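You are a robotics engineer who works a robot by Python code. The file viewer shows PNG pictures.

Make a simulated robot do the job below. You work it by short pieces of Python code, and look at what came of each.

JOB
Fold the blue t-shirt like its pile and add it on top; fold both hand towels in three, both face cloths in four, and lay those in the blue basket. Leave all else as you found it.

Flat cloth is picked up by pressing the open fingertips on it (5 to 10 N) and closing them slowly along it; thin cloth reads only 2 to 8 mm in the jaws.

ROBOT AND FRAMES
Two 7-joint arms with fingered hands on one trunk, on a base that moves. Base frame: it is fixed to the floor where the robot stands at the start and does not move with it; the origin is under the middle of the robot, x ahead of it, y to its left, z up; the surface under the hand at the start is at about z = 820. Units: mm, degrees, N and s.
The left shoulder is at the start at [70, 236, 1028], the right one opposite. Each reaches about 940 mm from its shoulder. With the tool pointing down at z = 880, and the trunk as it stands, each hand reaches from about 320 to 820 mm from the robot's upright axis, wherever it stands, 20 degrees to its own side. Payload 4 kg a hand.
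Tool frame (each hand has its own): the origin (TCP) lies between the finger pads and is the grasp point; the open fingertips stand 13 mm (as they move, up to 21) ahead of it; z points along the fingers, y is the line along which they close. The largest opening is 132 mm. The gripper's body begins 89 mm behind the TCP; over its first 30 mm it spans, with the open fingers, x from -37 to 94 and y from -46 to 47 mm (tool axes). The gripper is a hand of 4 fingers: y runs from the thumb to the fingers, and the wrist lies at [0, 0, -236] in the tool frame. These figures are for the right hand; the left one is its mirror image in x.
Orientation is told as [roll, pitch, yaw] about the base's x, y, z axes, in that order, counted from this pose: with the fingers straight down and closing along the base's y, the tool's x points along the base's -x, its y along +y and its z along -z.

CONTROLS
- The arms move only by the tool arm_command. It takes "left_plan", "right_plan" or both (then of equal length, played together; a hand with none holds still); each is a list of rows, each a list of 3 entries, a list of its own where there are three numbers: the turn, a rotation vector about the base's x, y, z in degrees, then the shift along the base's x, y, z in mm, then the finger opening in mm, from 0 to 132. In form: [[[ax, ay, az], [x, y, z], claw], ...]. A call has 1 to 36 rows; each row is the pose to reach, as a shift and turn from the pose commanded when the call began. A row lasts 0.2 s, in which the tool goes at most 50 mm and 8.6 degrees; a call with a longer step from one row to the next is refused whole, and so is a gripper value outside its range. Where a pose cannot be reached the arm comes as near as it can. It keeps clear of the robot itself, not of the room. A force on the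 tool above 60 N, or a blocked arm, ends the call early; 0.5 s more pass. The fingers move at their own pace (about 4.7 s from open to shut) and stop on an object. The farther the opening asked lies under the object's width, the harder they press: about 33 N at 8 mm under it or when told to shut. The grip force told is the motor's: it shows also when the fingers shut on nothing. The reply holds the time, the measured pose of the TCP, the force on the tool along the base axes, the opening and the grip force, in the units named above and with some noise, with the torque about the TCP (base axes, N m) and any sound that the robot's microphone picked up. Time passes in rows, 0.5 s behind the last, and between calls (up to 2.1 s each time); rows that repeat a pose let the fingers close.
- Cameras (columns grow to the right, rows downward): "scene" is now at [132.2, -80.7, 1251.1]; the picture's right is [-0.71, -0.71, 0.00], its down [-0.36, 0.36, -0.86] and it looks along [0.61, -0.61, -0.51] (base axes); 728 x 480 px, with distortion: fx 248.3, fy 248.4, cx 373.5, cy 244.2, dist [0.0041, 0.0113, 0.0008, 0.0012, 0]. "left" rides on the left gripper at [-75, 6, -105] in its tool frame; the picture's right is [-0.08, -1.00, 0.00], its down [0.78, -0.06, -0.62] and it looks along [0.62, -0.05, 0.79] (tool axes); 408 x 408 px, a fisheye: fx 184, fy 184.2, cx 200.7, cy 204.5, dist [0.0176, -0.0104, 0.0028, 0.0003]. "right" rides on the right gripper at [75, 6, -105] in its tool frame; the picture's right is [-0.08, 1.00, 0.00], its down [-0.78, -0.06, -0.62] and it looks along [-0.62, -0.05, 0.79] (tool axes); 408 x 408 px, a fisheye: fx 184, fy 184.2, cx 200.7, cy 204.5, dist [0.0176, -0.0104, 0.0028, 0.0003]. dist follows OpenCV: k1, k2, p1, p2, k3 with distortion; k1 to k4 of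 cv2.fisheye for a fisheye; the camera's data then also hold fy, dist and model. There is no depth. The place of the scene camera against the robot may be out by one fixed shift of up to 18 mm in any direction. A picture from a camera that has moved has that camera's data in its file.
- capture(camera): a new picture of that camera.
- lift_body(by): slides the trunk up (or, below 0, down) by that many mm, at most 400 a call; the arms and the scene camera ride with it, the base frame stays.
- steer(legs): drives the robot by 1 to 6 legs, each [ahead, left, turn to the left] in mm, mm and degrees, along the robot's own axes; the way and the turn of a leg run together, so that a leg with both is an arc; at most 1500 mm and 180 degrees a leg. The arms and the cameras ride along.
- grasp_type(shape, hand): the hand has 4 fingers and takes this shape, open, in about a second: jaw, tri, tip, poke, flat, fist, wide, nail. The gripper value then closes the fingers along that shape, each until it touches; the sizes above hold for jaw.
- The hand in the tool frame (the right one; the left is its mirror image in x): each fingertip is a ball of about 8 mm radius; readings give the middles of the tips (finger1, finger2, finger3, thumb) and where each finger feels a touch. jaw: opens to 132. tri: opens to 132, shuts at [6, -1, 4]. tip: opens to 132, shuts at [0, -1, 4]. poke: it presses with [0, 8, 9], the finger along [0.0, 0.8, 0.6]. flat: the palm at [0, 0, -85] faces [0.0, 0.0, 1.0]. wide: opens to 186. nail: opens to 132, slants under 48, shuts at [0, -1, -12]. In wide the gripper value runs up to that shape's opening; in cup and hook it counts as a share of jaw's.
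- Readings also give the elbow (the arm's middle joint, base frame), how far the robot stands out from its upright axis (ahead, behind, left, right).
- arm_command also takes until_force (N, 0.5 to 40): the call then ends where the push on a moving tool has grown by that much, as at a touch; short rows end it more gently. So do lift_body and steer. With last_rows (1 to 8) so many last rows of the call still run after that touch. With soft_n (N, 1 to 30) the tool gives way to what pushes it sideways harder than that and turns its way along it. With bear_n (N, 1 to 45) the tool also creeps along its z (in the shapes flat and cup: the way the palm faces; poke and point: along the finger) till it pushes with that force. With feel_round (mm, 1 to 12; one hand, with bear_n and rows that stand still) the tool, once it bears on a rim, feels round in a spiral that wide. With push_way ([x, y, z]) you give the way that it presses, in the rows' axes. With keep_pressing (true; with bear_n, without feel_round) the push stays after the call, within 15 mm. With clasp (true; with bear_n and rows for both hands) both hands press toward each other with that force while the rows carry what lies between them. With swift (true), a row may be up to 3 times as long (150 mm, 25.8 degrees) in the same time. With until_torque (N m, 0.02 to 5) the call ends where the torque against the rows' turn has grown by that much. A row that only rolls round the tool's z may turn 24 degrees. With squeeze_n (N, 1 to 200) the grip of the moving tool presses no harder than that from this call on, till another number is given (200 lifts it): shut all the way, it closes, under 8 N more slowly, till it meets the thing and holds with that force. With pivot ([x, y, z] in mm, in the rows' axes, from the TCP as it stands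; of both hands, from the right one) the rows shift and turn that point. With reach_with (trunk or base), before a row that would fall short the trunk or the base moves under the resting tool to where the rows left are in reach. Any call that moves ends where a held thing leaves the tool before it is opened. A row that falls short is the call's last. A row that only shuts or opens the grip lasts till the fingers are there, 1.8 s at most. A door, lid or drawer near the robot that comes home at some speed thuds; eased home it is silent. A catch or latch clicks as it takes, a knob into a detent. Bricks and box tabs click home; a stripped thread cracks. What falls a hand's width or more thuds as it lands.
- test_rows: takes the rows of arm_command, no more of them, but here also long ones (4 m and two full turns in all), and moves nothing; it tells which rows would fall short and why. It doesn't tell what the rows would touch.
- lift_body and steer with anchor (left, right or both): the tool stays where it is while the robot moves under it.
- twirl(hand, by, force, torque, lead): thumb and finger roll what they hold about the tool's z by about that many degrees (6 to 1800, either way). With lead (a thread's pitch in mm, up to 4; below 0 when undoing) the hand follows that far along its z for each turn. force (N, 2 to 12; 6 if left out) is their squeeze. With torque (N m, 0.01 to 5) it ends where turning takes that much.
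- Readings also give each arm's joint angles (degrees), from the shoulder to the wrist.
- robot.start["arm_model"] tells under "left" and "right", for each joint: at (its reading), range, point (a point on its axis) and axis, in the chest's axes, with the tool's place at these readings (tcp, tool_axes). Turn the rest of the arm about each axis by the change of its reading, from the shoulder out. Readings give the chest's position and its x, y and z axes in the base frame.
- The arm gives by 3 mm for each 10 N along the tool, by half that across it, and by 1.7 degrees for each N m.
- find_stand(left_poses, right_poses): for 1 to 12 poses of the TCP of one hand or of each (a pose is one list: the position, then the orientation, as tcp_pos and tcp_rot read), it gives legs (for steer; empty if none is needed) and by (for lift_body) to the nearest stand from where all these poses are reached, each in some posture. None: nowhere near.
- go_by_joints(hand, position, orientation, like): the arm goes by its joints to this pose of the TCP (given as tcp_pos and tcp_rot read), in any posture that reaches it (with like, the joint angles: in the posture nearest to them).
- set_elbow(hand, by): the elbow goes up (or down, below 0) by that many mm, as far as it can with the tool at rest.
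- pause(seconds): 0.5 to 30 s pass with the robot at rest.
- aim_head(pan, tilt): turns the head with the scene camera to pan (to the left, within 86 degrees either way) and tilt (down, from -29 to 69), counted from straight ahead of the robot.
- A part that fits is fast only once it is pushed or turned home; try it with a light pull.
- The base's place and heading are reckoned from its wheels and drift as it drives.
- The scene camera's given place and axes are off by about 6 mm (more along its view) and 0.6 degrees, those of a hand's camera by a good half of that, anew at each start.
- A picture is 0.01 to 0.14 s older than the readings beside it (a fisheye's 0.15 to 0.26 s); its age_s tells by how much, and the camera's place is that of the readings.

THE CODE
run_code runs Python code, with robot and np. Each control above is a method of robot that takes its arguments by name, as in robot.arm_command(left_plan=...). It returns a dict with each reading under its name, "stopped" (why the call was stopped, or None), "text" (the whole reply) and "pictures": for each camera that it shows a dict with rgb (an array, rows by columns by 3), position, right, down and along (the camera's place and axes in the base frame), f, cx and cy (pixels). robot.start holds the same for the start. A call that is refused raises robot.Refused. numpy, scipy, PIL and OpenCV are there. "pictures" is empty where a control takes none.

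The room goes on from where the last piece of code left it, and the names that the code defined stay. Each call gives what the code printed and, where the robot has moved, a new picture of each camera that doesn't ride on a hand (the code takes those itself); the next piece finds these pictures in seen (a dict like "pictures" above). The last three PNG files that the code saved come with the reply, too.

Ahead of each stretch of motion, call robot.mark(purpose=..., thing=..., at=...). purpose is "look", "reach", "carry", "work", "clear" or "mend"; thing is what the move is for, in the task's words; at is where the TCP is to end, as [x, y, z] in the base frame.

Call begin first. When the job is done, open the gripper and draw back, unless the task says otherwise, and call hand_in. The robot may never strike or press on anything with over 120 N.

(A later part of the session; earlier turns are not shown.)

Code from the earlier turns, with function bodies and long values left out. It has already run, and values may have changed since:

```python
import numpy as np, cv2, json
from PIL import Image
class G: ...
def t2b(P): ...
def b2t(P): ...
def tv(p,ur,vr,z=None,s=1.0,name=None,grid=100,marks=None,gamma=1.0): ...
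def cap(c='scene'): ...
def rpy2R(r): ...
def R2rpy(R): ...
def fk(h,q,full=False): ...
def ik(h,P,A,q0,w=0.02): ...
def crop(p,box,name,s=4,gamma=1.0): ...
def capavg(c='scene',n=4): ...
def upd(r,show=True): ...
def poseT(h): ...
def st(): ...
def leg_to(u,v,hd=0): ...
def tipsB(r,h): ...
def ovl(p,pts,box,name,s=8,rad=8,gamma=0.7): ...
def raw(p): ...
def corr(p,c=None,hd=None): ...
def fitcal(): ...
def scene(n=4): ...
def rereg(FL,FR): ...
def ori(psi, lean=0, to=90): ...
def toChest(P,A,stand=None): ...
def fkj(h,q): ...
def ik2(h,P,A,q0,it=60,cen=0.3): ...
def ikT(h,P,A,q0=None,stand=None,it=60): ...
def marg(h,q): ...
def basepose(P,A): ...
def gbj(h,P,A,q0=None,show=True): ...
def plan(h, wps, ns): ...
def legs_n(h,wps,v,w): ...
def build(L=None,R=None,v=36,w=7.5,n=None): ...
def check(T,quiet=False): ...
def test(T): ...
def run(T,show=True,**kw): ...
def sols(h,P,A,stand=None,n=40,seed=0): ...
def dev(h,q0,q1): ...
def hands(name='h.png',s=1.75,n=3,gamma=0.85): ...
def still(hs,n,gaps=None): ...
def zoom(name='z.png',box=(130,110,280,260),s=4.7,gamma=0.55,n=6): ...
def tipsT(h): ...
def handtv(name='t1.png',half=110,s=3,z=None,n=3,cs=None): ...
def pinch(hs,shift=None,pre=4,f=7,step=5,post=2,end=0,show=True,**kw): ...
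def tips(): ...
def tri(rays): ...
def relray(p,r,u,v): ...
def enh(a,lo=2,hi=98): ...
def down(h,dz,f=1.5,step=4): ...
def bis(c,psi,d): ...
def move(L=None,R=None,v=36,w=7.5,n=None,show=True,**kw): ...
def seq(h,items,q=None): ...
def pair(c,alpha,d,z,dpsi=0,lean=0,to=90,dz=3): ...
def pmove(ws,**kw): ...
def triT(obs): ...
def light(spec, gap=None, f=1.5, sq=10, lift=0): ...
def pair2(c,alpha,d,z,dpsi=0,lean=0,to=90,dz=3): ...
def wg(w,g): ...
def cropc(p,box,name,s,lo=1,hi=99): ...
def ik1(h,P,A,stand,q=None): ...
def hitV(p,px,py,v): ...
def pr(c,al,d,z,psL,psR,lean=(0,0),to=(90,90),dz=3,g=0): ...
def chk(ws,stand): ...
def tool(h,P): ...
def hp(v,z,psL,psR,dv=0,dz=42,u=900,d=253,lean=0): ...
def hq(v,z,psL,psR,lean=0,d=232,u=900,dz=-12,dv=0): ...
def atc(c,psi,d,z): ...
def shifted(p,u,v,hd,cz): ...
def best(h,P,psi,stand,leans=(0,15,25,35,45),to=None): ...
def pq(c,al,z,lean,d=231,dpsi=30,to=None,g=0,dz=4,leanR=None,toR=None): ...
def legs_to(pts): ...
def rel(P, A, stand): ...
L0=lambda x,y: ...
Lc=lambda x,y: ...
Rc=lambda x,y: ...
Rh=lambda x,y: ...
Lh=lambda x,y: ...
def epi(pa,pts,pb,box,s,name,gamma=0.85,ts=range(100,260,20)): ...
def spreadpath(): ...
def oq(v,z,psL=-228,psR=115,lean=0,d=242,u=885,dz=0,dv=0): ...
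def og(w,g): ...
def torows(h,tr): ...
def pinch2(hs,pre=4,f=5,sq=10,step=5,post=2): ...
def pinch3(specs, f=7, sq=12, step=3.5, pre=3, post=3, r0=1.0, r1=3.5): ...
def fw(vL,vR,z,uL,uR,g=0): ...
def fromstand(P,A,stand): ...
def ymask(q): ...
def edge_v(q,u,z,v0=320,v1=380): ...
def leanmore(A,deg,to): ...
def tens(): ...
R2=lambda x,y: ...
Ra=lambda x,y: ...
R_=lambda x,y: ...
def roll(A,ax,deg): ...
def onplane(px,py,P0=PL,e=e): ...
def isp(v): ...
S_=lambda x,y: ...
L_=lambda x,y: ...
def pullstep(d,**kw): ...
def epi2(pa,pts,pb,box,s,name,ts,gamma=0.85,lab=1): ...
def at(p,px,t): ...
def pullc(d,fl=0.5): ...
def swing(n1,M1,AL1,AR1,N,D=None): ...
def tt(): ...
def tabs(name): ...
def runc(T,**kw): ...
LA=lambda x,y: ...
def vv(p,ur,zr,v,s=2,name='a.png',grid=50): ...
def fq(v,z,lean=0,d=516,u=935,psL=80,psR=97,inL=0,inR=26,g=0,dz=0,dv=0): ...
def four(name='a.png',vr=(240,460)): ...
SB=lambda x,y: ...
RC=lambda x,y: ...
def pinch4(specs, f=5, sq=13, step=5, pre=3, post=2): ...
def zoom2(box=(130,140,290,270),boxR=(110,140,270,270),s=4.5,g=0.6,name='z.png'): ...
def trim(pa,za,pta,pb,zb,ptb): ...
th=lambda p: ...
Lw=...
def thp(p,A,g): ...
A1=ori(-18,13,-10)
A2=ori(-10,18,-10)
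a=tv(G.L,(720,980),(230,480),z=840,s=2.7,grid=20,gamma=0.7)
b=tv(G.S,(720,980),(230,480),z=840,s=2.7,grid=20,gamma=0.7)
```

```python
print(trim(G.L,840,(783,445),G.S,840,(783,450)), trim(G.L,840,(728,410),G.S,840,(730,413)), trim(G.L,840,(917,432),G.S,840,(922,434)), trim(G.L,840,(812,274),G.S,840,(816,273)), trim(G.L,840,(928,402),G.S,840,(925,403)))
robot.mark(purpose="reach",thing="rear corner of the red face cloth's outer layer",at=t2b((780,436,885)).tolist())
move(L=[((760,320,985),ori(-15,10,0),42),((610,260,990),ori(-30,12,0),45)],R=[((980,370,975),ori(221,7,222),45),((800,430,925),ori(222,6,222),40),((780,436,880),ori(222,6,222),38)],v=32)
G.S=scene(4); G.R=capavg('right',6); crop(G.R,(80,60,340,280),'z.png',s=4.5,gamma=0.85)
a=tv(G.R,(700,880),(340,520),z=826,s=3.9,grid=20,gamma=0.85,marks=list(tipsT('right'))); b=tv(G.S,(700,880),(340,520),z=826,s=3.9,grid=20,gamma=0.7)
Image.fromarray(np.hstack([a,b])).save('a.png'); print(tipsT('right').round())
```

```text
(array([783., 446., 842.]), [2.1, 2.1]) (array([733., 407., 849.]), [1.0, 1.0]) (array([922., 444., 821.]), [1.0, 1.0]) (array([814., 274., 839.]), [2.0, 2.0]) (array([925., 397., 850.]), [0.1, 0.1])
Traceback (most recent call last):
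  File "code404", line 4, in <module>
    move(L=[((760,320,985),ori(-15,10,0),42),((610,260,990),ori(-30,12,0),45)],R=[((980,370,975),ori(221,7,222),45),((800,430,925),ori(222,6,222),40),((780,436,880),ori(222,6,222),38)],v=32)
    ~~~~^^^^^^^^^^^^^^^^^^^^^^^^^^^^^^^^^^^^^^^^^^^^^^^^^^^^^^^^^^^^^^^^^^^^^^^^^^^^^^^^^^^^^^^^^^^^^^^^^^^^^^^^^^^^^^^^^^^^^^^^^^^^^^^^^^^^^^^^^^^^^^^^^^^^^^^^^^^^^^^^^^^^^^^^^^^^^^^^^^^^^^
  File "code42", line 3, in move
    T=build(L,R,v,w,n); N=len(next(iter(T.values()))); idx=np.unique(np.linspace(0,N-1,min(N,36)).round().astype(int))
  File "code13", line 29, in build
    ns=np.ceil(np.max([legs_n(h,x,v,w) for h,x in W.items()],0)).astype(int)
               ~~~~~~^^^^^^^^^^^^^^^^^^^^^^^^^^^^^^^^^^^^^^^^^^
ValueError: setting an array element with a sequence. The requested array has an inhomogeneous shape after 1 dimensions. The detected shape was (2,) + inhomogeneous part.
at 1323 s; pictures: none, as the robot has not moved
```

```python
robot.mark(purpose="reach",thing="rear corner of the red face cloth's outer layer",at=t2b((782,430,885)).tolist())
move(L=[((720,310,990),ori(-15,10,0),42),((590,255,995),ori(-28,12,0),45),((565,245,995),ori(-30,12,0),45)],R=[((980,370,975),ori(221,7,222),45),((805,425,925),ori(222,6,222),40),((782,430,885),ori(222,6,222),38)],v=34)
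G.S=scene(4); G.R=capavg('right',6); crop(G.R,(80,60,340,280),'z.png',s=4.5,gamma=0.85)
a=tv(G.R,(700,880),(340,520),z=835,s=3.9,grid=20,gamma=0.85,marks=list(tipsT('right'))); b=tv(G.S,(700,880),(340,520),z=835,s=3.9,grid=20,gamma=0.7)
Image.fromarray(np.hstack([a,b])).save('a.png'); print(tipsT('right').round())
```

```text
Traceback (most recent call last):
  File "code405", line 3, in <module>
    move(L=[((720,310,990),ori(-15,10,0),42),((590,255,995),ori(-28,12,0),45),((565,245,995),ori(-30,12,0),45)],R=[((980,370,975),ori(221,7,222),45),((805,425,925),ori(222,6,222),40),((782,430,885),ori(222,6,222),38)],v=34)
    ~~~~^^^^^^^^^^^^^^^^^^^^^^^^^^^^^^^^^^^^^^^^^^^^^^^^^^^^^^^^^^^^^^^^^^^^^^^^^^^^^^^^^^^^^^^^^^^^^^^^^^^^^^^^^^^^^^^^^^^^^^^^^^^^^^^^^^^^^^^^^^^^^^^^^^^^^^^^^^^^^^^^^^^^^^^^^^^^^^^^^^^^^^^^^^^^^^^^^^^^^^^^^^^^^^^^^^^^^^^
  File "code42", line 5, in move
    if 'short' in r['text']: raise RuntimeError('not moved: '+r['text'][:600])
                             ^^^^^^^^^^^^^^^^^^^^^^^^^^^^^^^^^^^^^^^^^^^^^^^^^
RuntimeError: not moved: right hand would fall short: row 14 (row 14: joint 2 at its end (1 is at the shoulder); short by 9.0 mm and 0.0 degrees; no clear posture reaches the last pose from here; it does with the base -71.0 mm ahead and 71.0 to the left and the trunk moved by -150.0; with reach_with the robot looks for a place from which the rows are in reach)
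left fingertips at the last pose, as now bent (base frame): [[486.0, -767.0, 1023.0], [556.0, -743.0, 994.0], [514.0, -803.0, 1028.0], [600.0, -707.0, 986.0]]
right fingertips at the last pose, as now bent (base frame): [[615.0, -906.0, 907.0], [660.0, -960.0, 8
at 1323 s; pictures: scene
```

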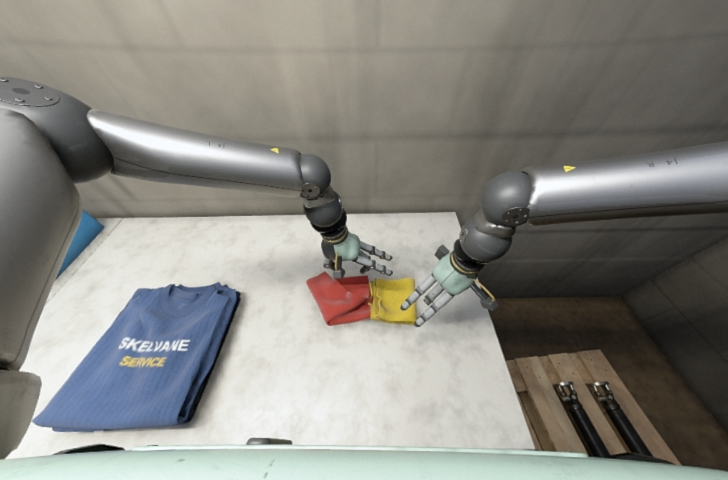

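```python
robot.mark(purpose="reach",thing="rear corner of the red face cloth's outer layer",at=t2b((782,430,885)).tolist())
move(L=[((830,405,945),ori(-70,6,-70),40),((790,426,910),ori(-132,6,-132),38),((782,430,885),ori(-138,6,-138),38)],v=30,w=8.3)
G.S=scene(4); G.L=capavg('left',6); crop(G.L,(80,60,340,280),'z.png',s=4.5,gamma=0.75)
a=tv(G.L,(700,880),(340,520),z=835,s=3.9,grid=20,gamma=0.75,marks=list(tipsT('left'))); b=tv(G.S,(700,880),(340,520),z=835,s=3.9,grid=20,gamma=0.7)
Image.fromarray(np.hstack([a,b])).save('a.png'); print(tipsT('left').round(),b2t(G.L['position']))
```

```text
t 1327.2 base uv [ 930. -125.] hd 0.0 chest z 1336.7
  left [782.3 429.3 884.9] y [-0.74 -0.67  0.1 ] z [-0.08 -0.07 -0.99] gap 38.3 gf 0.1 F [-0.  -0.2  0. ] q [96, 16, -128, 82, -60, 12, -72]
  right [1100.6  305.   985.1] y [-0.77 -0.64 -0.02] z [-0.07  0.12 -0.99] gap 53.9 gf 0.0 F [ 0.5 -0.5  0. ] q [104, 43, -116, 129, -66, -8, 43]
[[692. 379. 908.]
 [762. 410. 882.]
 [723. 344. 908.]
 [804. 449. 878.]] [736.11769374 487.21641064 989.1       ]
at 1327 s; pictures: scene, z.png, a.png
```

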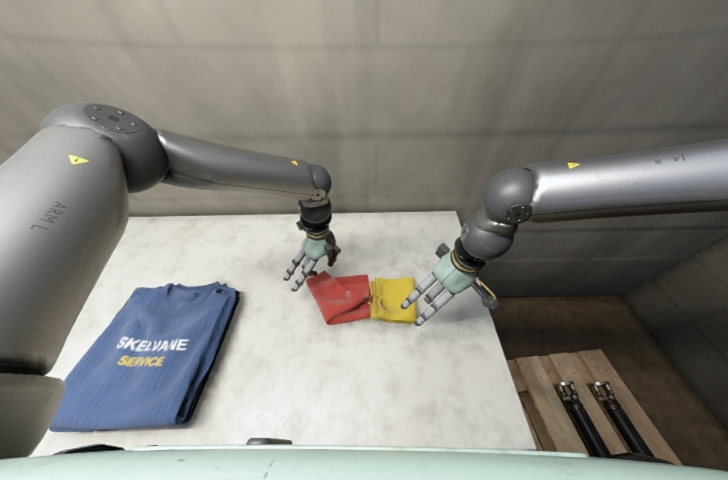

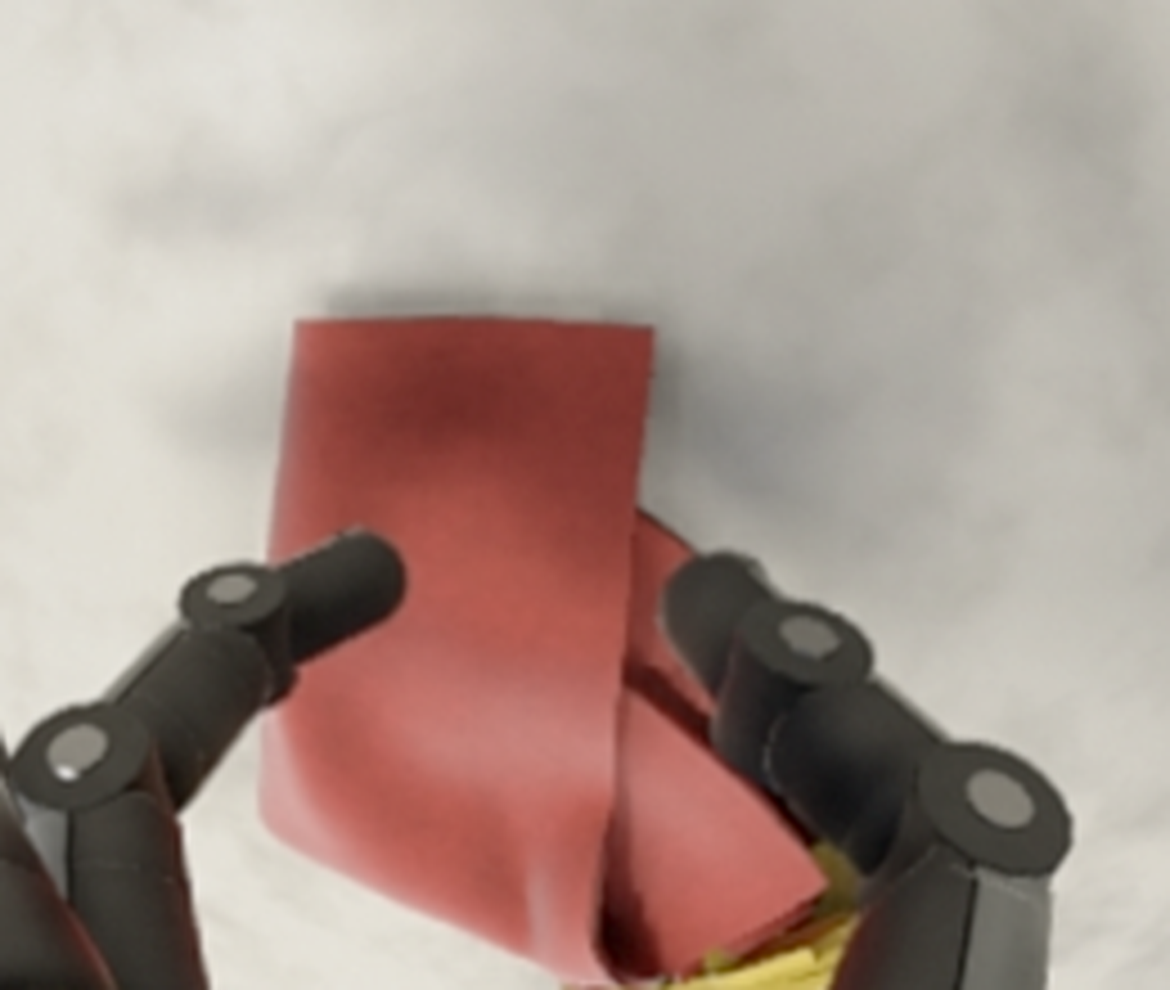

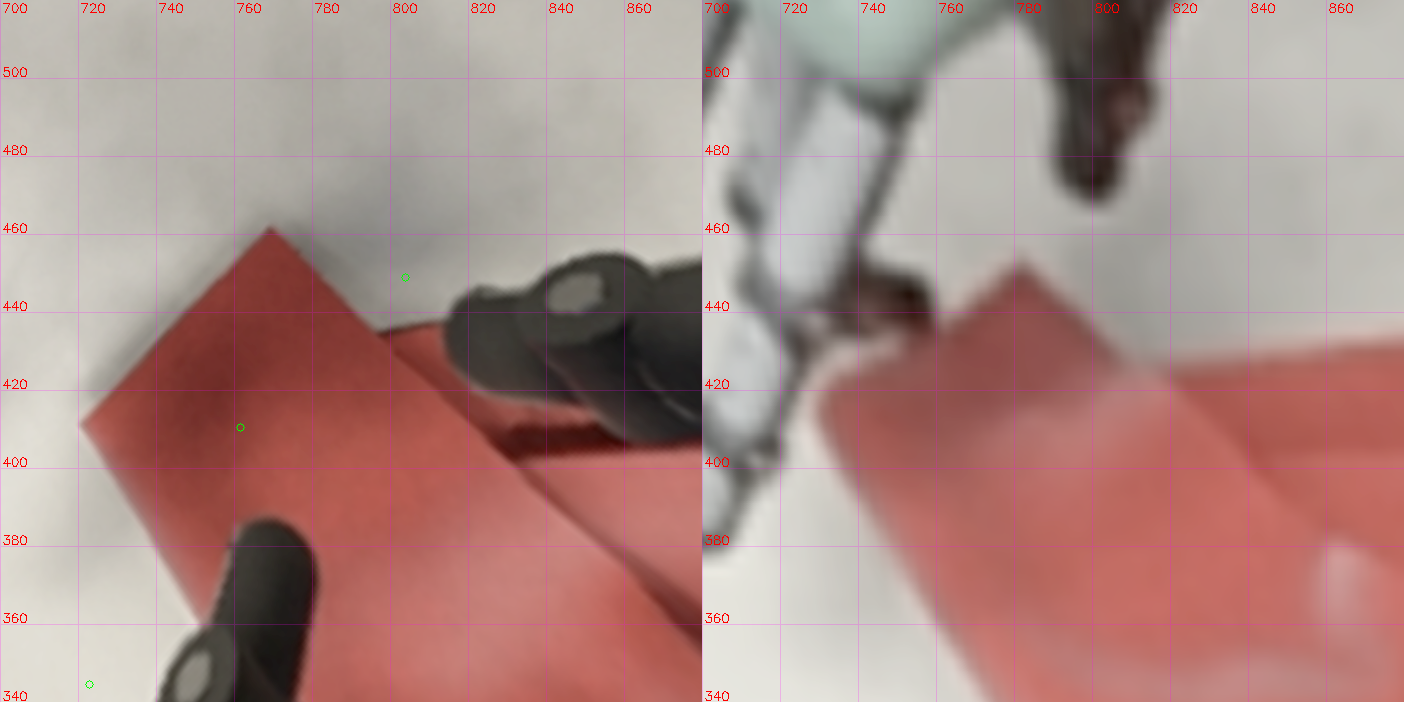

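```python
robot.mark(purpose="reach",thing="rear corner of the red face cloth's outer layer",at=t2b((770,440,834)).tolist())
move(L=[((772,439,855),ori(-138,3,-138),36),((770,440,839),ori(-138,2,-138),36)],v=16,show=False)
r=pinch3({'left':-138},f=6,sq=13,r0=2,r1=4.5,step=4)
G.L=capavg('left',6); crop(G.L,(110,100,310,280),'z.png',s=5,gamma=0.6); print(tipsT('left').round())
```

```text
t 1331.8 base uv [ 930. -125.] hd 0.0 chest z 1338.9
  left [770.5 440.9 831.5] y [-0.74 -0.67  0.07] z [-0.05 -0.04 -1.  ] gap 12.3 gf 13.0 F [0.3 1.  4.6] q [88, 17, -126, 74, -57, 8, -78]
  right [1100.6  305.1  984.8] y [-0.77 -0.64 -0.02] z [-0.07  0.12 -0.99] gap 53.9 gf 0.0 F [ 0.3 -0.3 -0.1] q [104, 42, -116, 129, -66, -9, 43]
   > left_touch: [-, -, -, [2.0, -13.7, 13.5]]
[[697. 405. 834.]
 [764. 435. 830.]
 [726. 371. 834.]
 [780. 450. 829.]]
at 1332 s; pictures: scene, z.png
```

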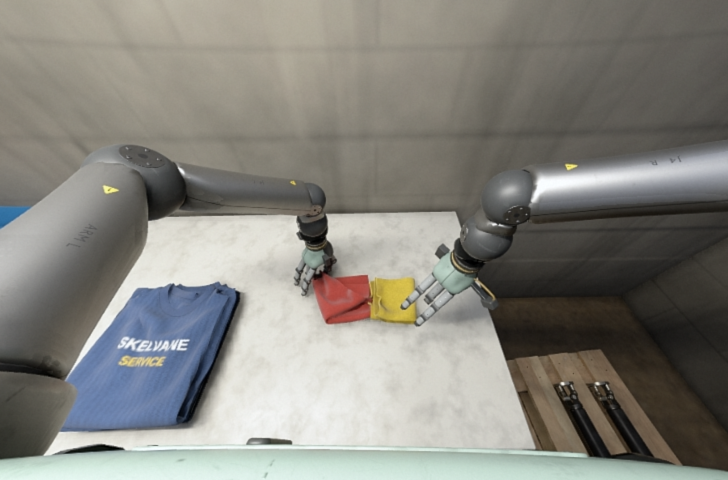

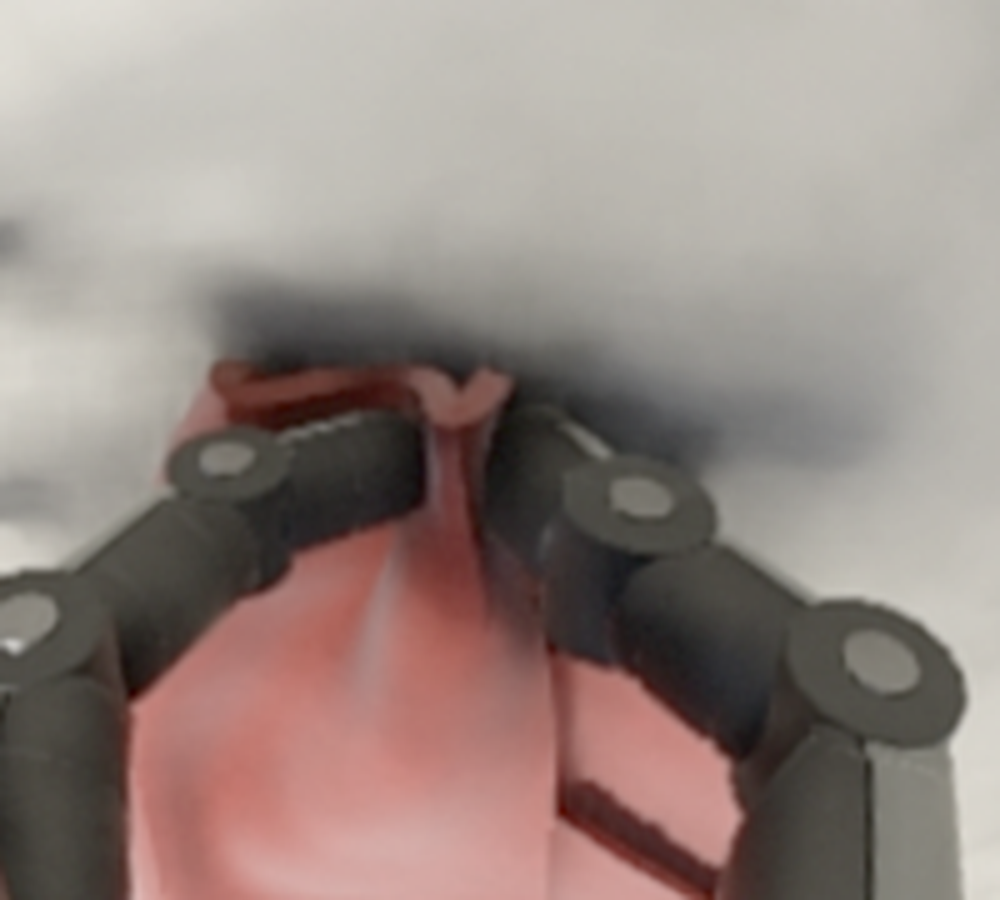

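```python
robot.mark(purpose="work",thing="outer layer of the red face cloth",at=t2b((888,424,866)).tolist())
Lw=[((776,441,856),ori(-140,5,-140),0),((805,441,872),ori(-148,4,-148),0),((850,434,876),ori(-160,3,-160),0),((886,424,868),ori(-168,2,-168),0)]
move(L=Lw,v=14)
G.S=scene(6); G.L=capavg('left',6); crop(G.L,(80,80,340,300),'z.png',s=4.5,gamma=0.7)
crop(G.S,(295,260,385,335),'s.png',s=11,gamma=0.8)
a=tv(G.L,(720,980),(230,480),z=840,s=2.7,grid=20,gamma=0.7); b=tv(G.S,(720,980),(230,480),z=840,s=2.7,grid=20,gamma=0.7)
Image.fromarray(np.hstack([a,b])).save('a.png')
```

```text
t 1334.7 base uv [ 930. -125.] hd 0.0 chest z 1339.0
  left [885.1 423.5 865.5] y [-0.98 -0.21  0.04] z [-0.04 -0.01 -1.  ] gap 8.6 gf 13.2 F [-0.3 -0.   0.1] q [92, 5, -126, 78, -58, 9, -93]
  right [1100.9  305.1  984.9] y [-0.77 -0.64 -0.02] z [-0.07  0.12 -0.99] gap 53.9 gf 0.0 F [ 0.4 -0.3  0. ] q [104, 42, -116, 129, -66, -9, 43]
at 1335 s; pictures: scene, z.png, s.png, a.png
```

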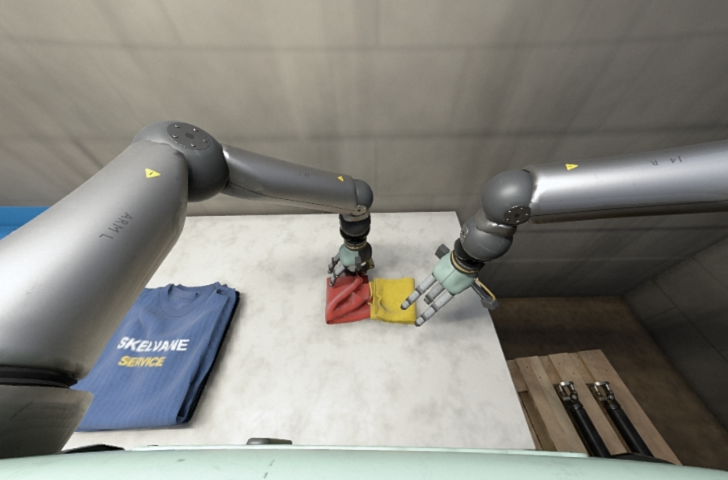

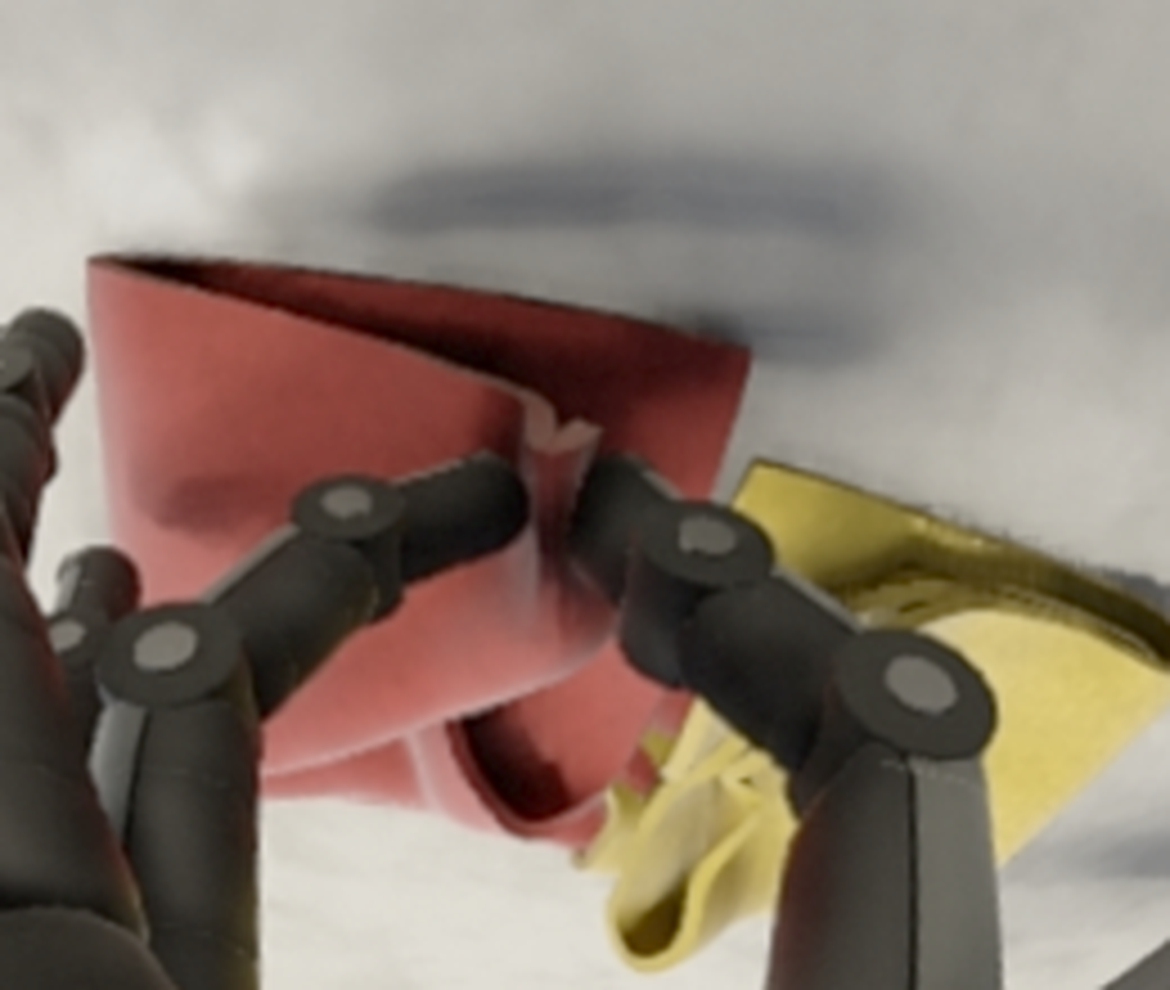

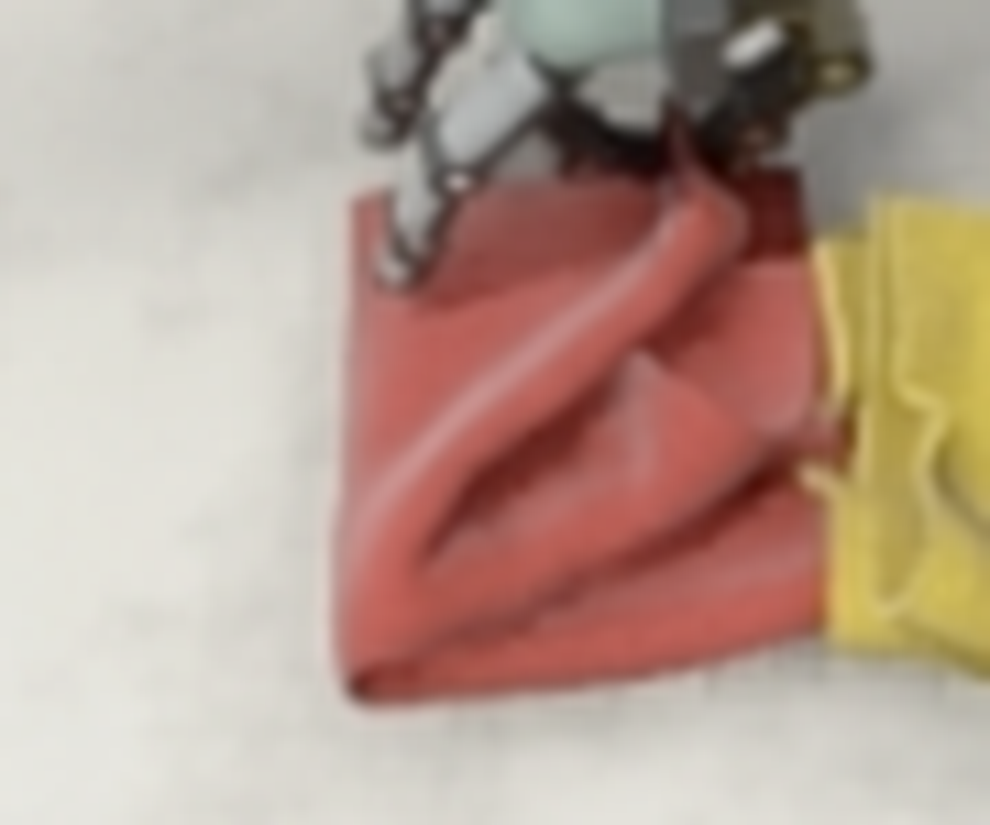

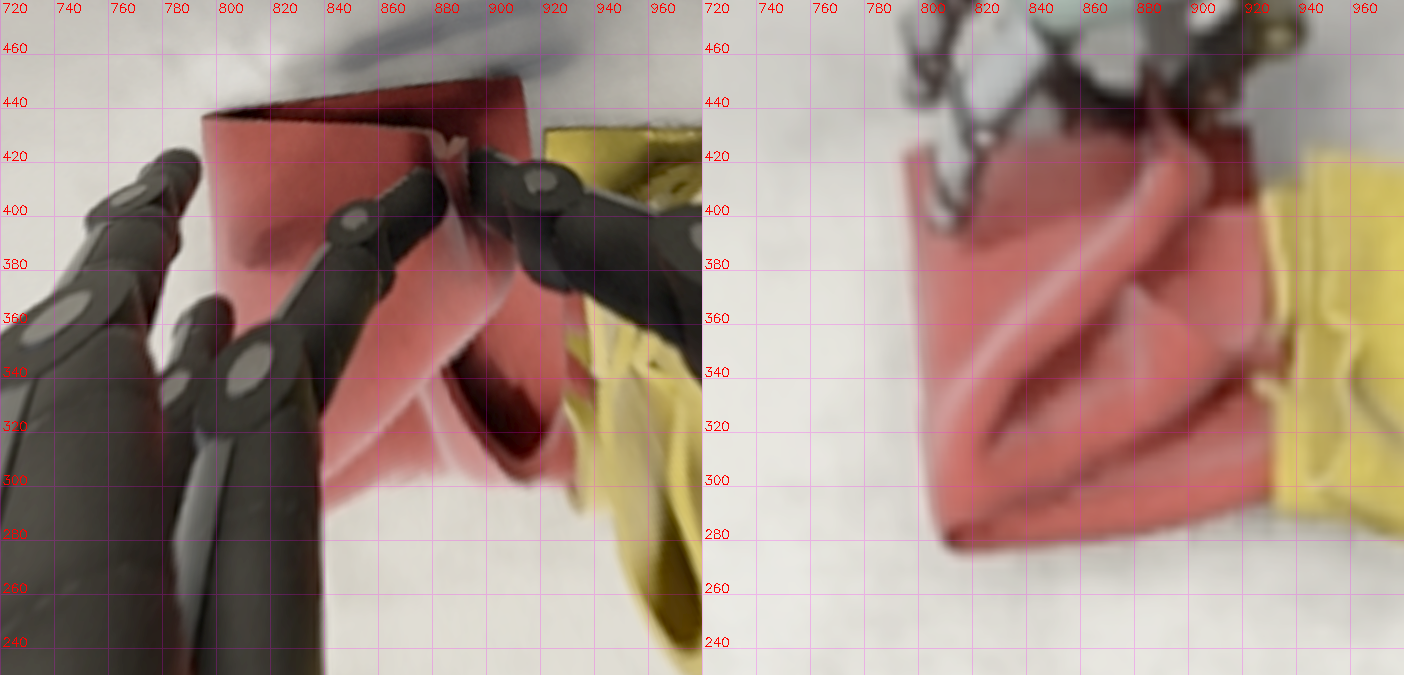

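```python
robot.mark(purpose="clear",thing="outer layer of the red face cloth",at=t2b((895,375,945)).tolist())
A=ori(-168,2,-168)
move(L=[((886,425,858),A,0),((896,427,858),A,22),((899,427,866),A,28),((898,420,905),ori(-160,2,-160),32),((895,370,945),ori(-120,2,-120),36)],v=14,w=8)
G.S=scene(6); G.L=capavg('left',6); G.R=capavg('right',6); crop(G.L,(80,40,340,260),'z.png',s=4.5,gamma=0.7)
crop(G.S,(295,260,385,335),'s.png',s=11,gamma=0.8)
a=tv(G.L,(760,980),(250,470),z=850,s=3.2,grid=20,gamma=0.7); b=tv(G.S,(760,980),(250,470),z=850,s=3.2,grid=20,gamma=0.7)
Image.fromarray(np.hstack([a,b])).save('a.png')
```

```text
t 1337.5 base uv [ 930. -125.] hd 0.0 chest z 1339.1
  left [894.6 369.3 945.1] y [-0.5  -0.87  0.04] z [-0.02 -0.03 -1.  ] gap 34.5 gf 0.1 F [ 0.  -0.3 -0.1] q [94, 13, -110, 94, -72, 4, -39]
  right [1100.5  304.8  985.1] y [-0.77 -0.64 -0.02] z [-0.07  0.12 -0.99] gap 53.9 gf 0.1 F [ 0.2 -0.5  0.1] q [104, 42, -116, 129, -66, -9, 43]
at 1337 s; pictures: scene, z.png, s.png, a.png
```

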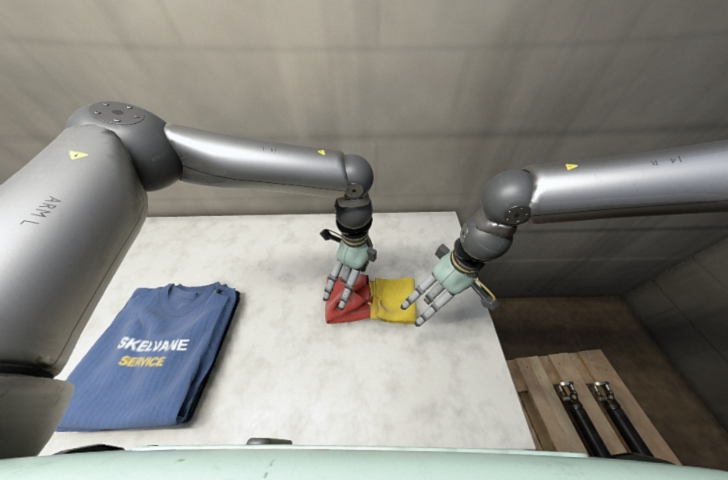

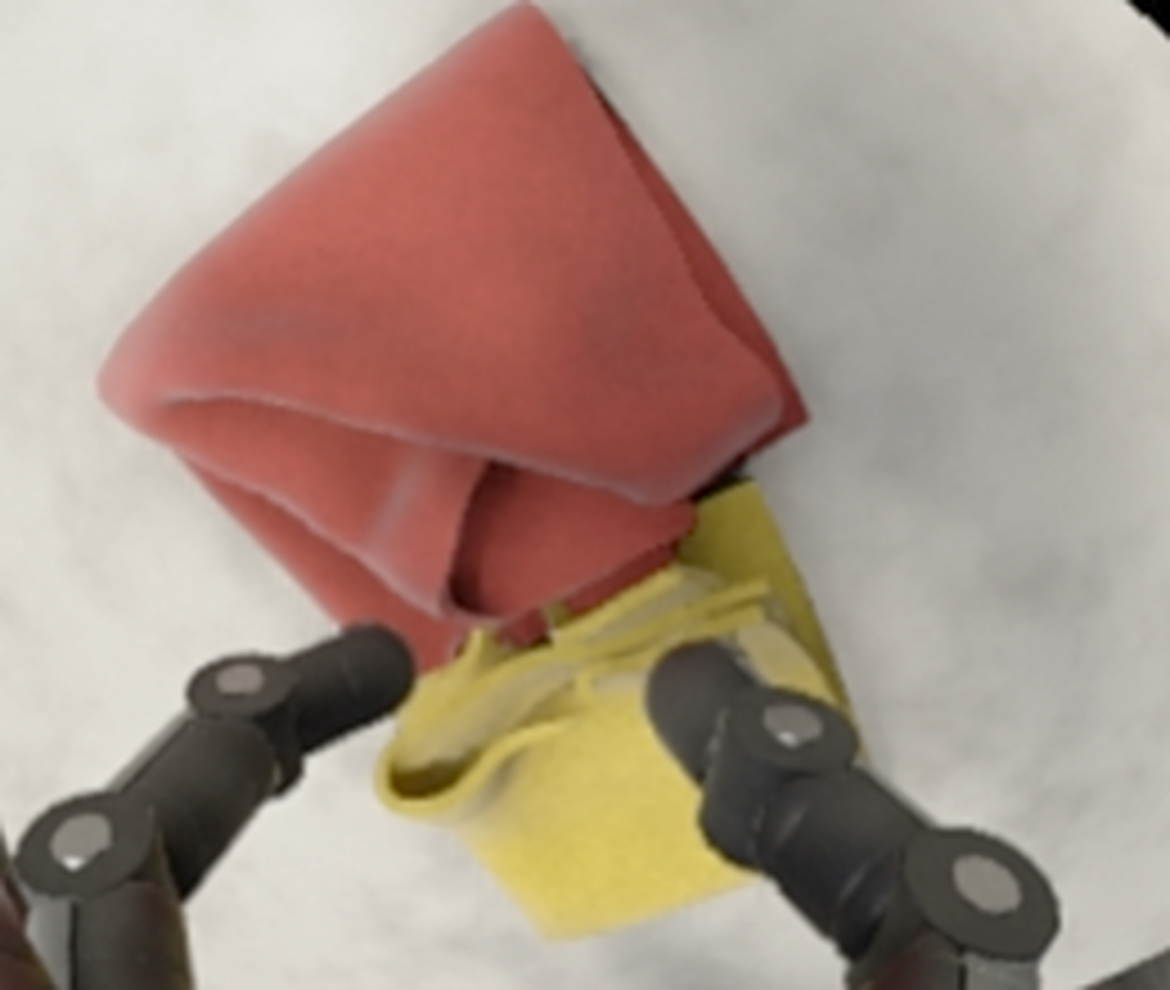

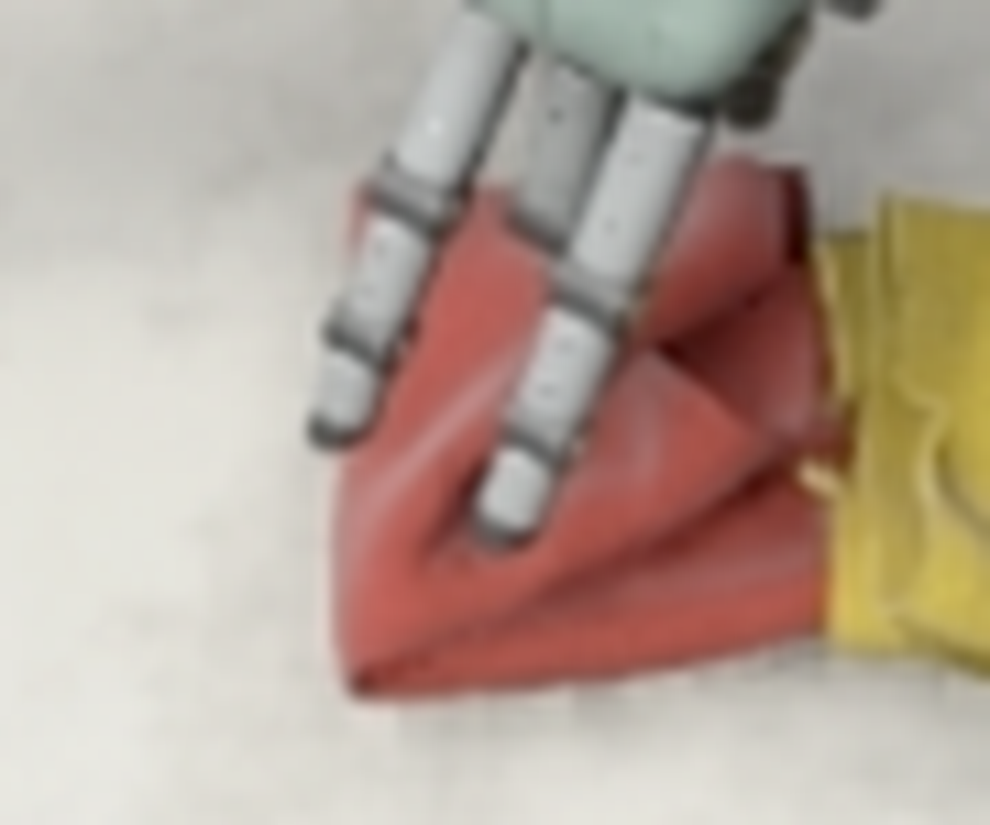

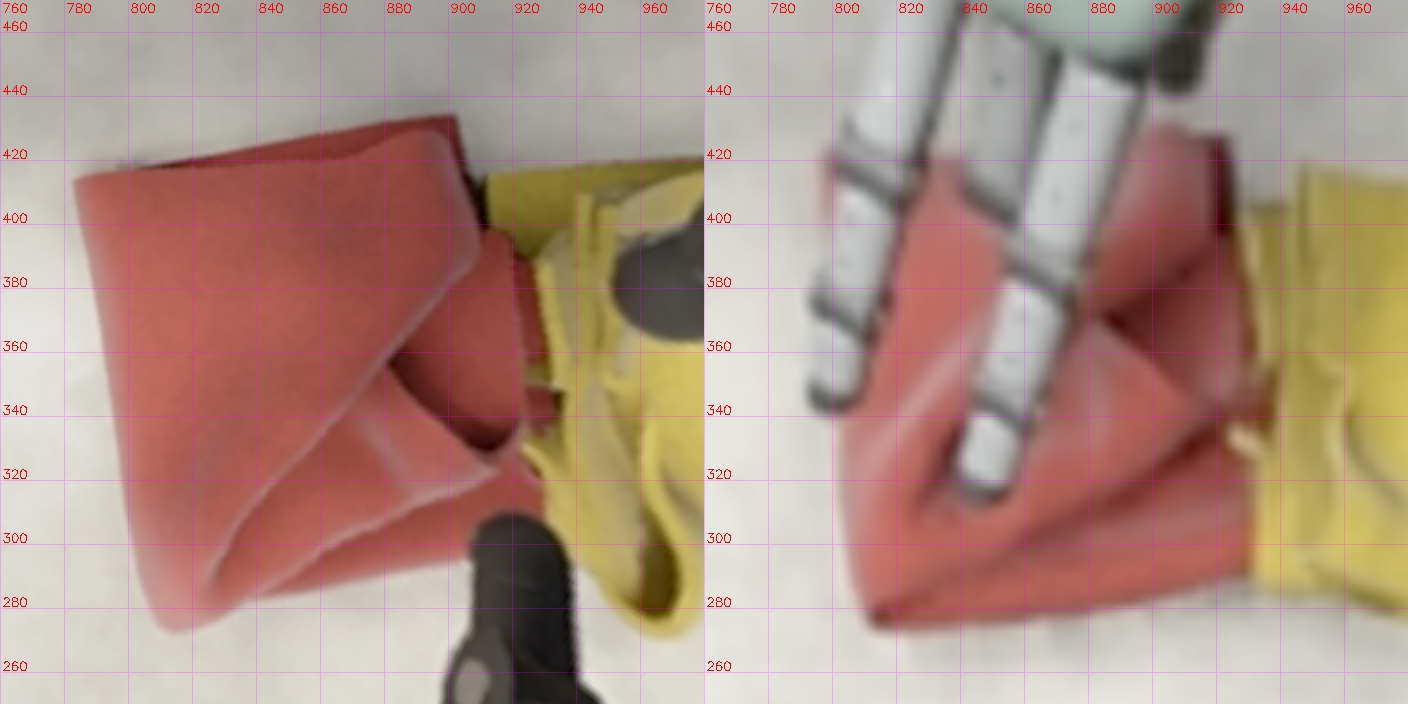

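```python
G.L0=G.L
robot.mark(purpose="reach",thing="front corner of the red face cloth's top layer",at=t2b((886,342,898)).tolist())
move(L=[((886,342,900),ori(-135,8,-135),32)],v=16)
G.L=capavg('left',6); crop(G.L,(110,90,310,280),'z.png',s=5.5,gamma=0.7)
a=tv(G.L,(820,980),(270,430),z=862,s=4.4,grid=20,gamma=0.7,marks=list(tipsT('left'))); b=tv(G.L0,(820,980),(270,430),z=862,s=4.4,grid=20,gamma=0.7)
Image.fromarray(np.hstack([a,b])).save('a.png'); print(tipsT('left').round(),b2t(G.L['position']),b2t(G.L0['position']))
```

```text
t 1338.6 base uv [ 930. -125.] hd 0.0 chest z 1337.2
  left [886.8 342.2 899.8] y [-0.7  -0.7   0.14] z [-0.1  -0.1  -0.99] gap 32.1 gf 0.0 F [-0.1 -0.3  0. ] q [92, 9, -117, 92, -70, 6, -53]
  right [1101.1  305.2  984.8] y [-0.77 -0.64 -0.02] z [-0.07  0.12 -0.99] gap 53.9 gf 0.2 F [ 0.3 -0.5  0. ] q [104, 42, -116, 129, -66, -8, 43]
[[800. 288. 926.]
 [869. 325. 899.]
 [832. 255. 926.]
 [905. 359. 892.]] [ 840.75443344  400.28210956 1003.9       ] [ 829.39197055  404.13236112 1049.4       ]
at 1339 s; pictures: scene, z.png, a.png
```

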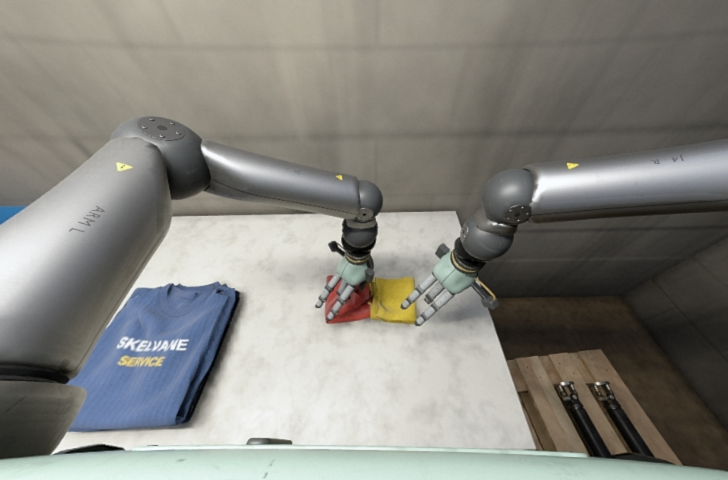

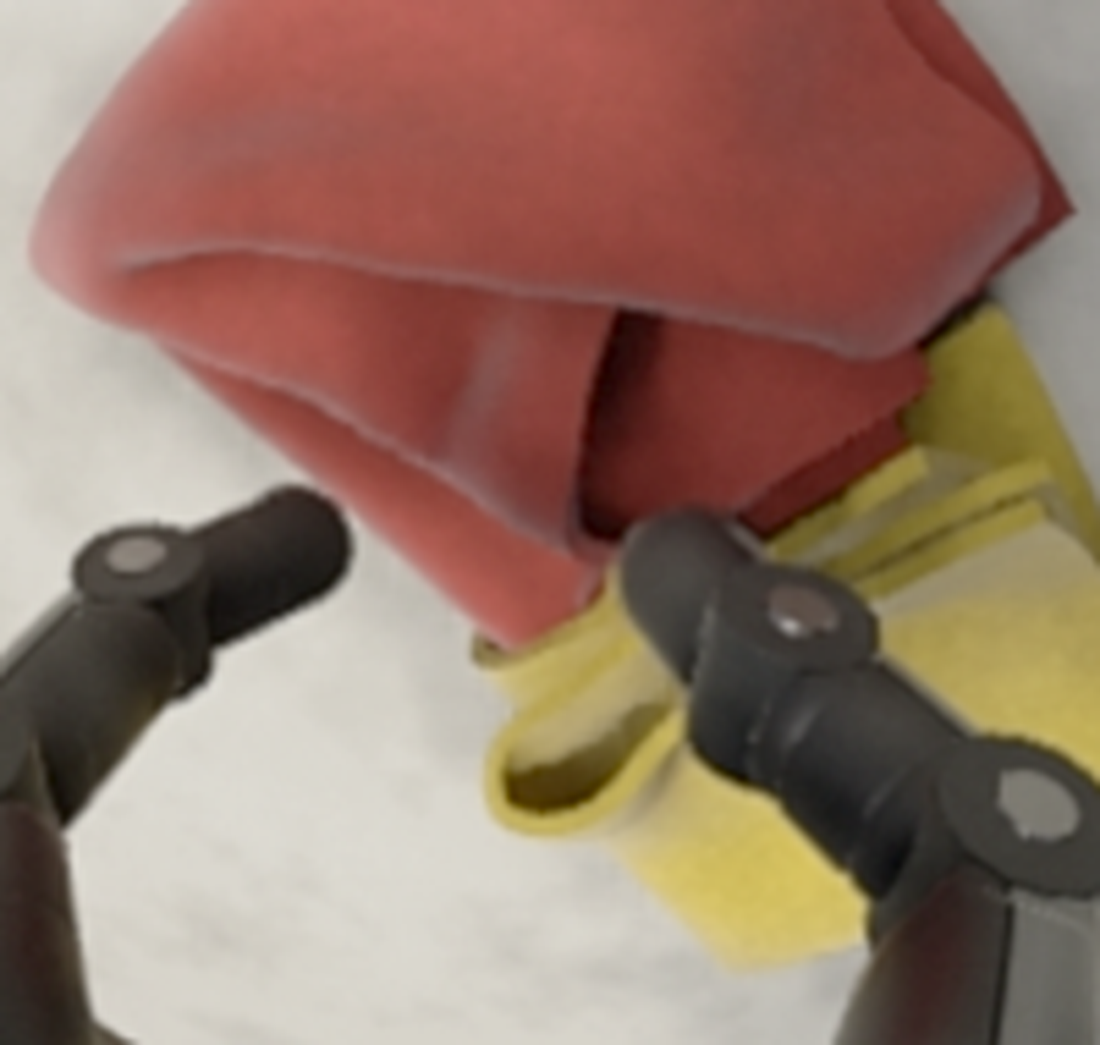

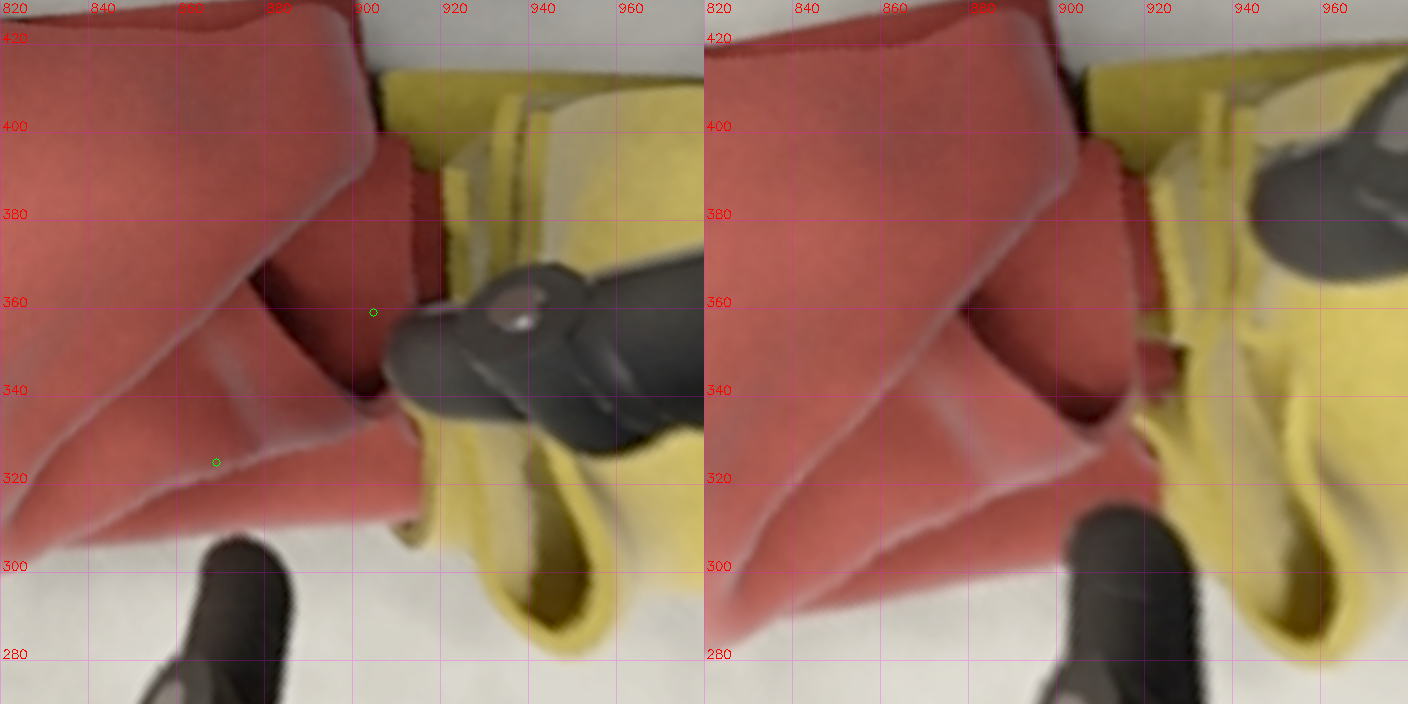

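```python
A=ori(-137,7,-137)
move(L=[((880,348,880),A,30),((879,347.5,864),A,30)],v=12,show=False)
G.L=capavg('left',4); crop(G.L,(130,120,290,270),'y.png',s=5.5,gamma=0.65)
P,_=poseT('left')
r=run({'left':[(P+np.array([-0.75,-0.66,-0.3])*i*0.6,A,max(0,30-4.3*i)) for i in range(1,10)]},True,squeeze_n=12)
G.L=capavg('left',6); crop(G.L,(130,120,290,270),'z.png',s=5.5,gamma=0.65); print(tipsT('left').round())
```

```text
t 1343.9 base uv [ 930. -125.] hd 0.0 chest z 1337.2
  left [874.9 344.1 862.4] y [-0.72 -0.68  0.12] z [-0.09 -0.08 -0.99] gap 0.0 gf 12.0 F [ 0.2 -0.   0. ] q [89, 10, -119, 90, -66, 2, -57]
  right [1100.8  305.1  984.9] y [-0.77 -0.64 -0.02] z [-0.07  0.12 -0.99] gap 53.9 gf 0.0 F [ 0.4 -0.6 -0.1] q [104, 42, -116, 129, -66, -8, 43]
[[796. 301. 874.]
 [870. 339. 856.]
 [826. 268. 874.]
 [879. 348. 858.]]
at 1344 s; pictures: scene, y.png, z.png
```

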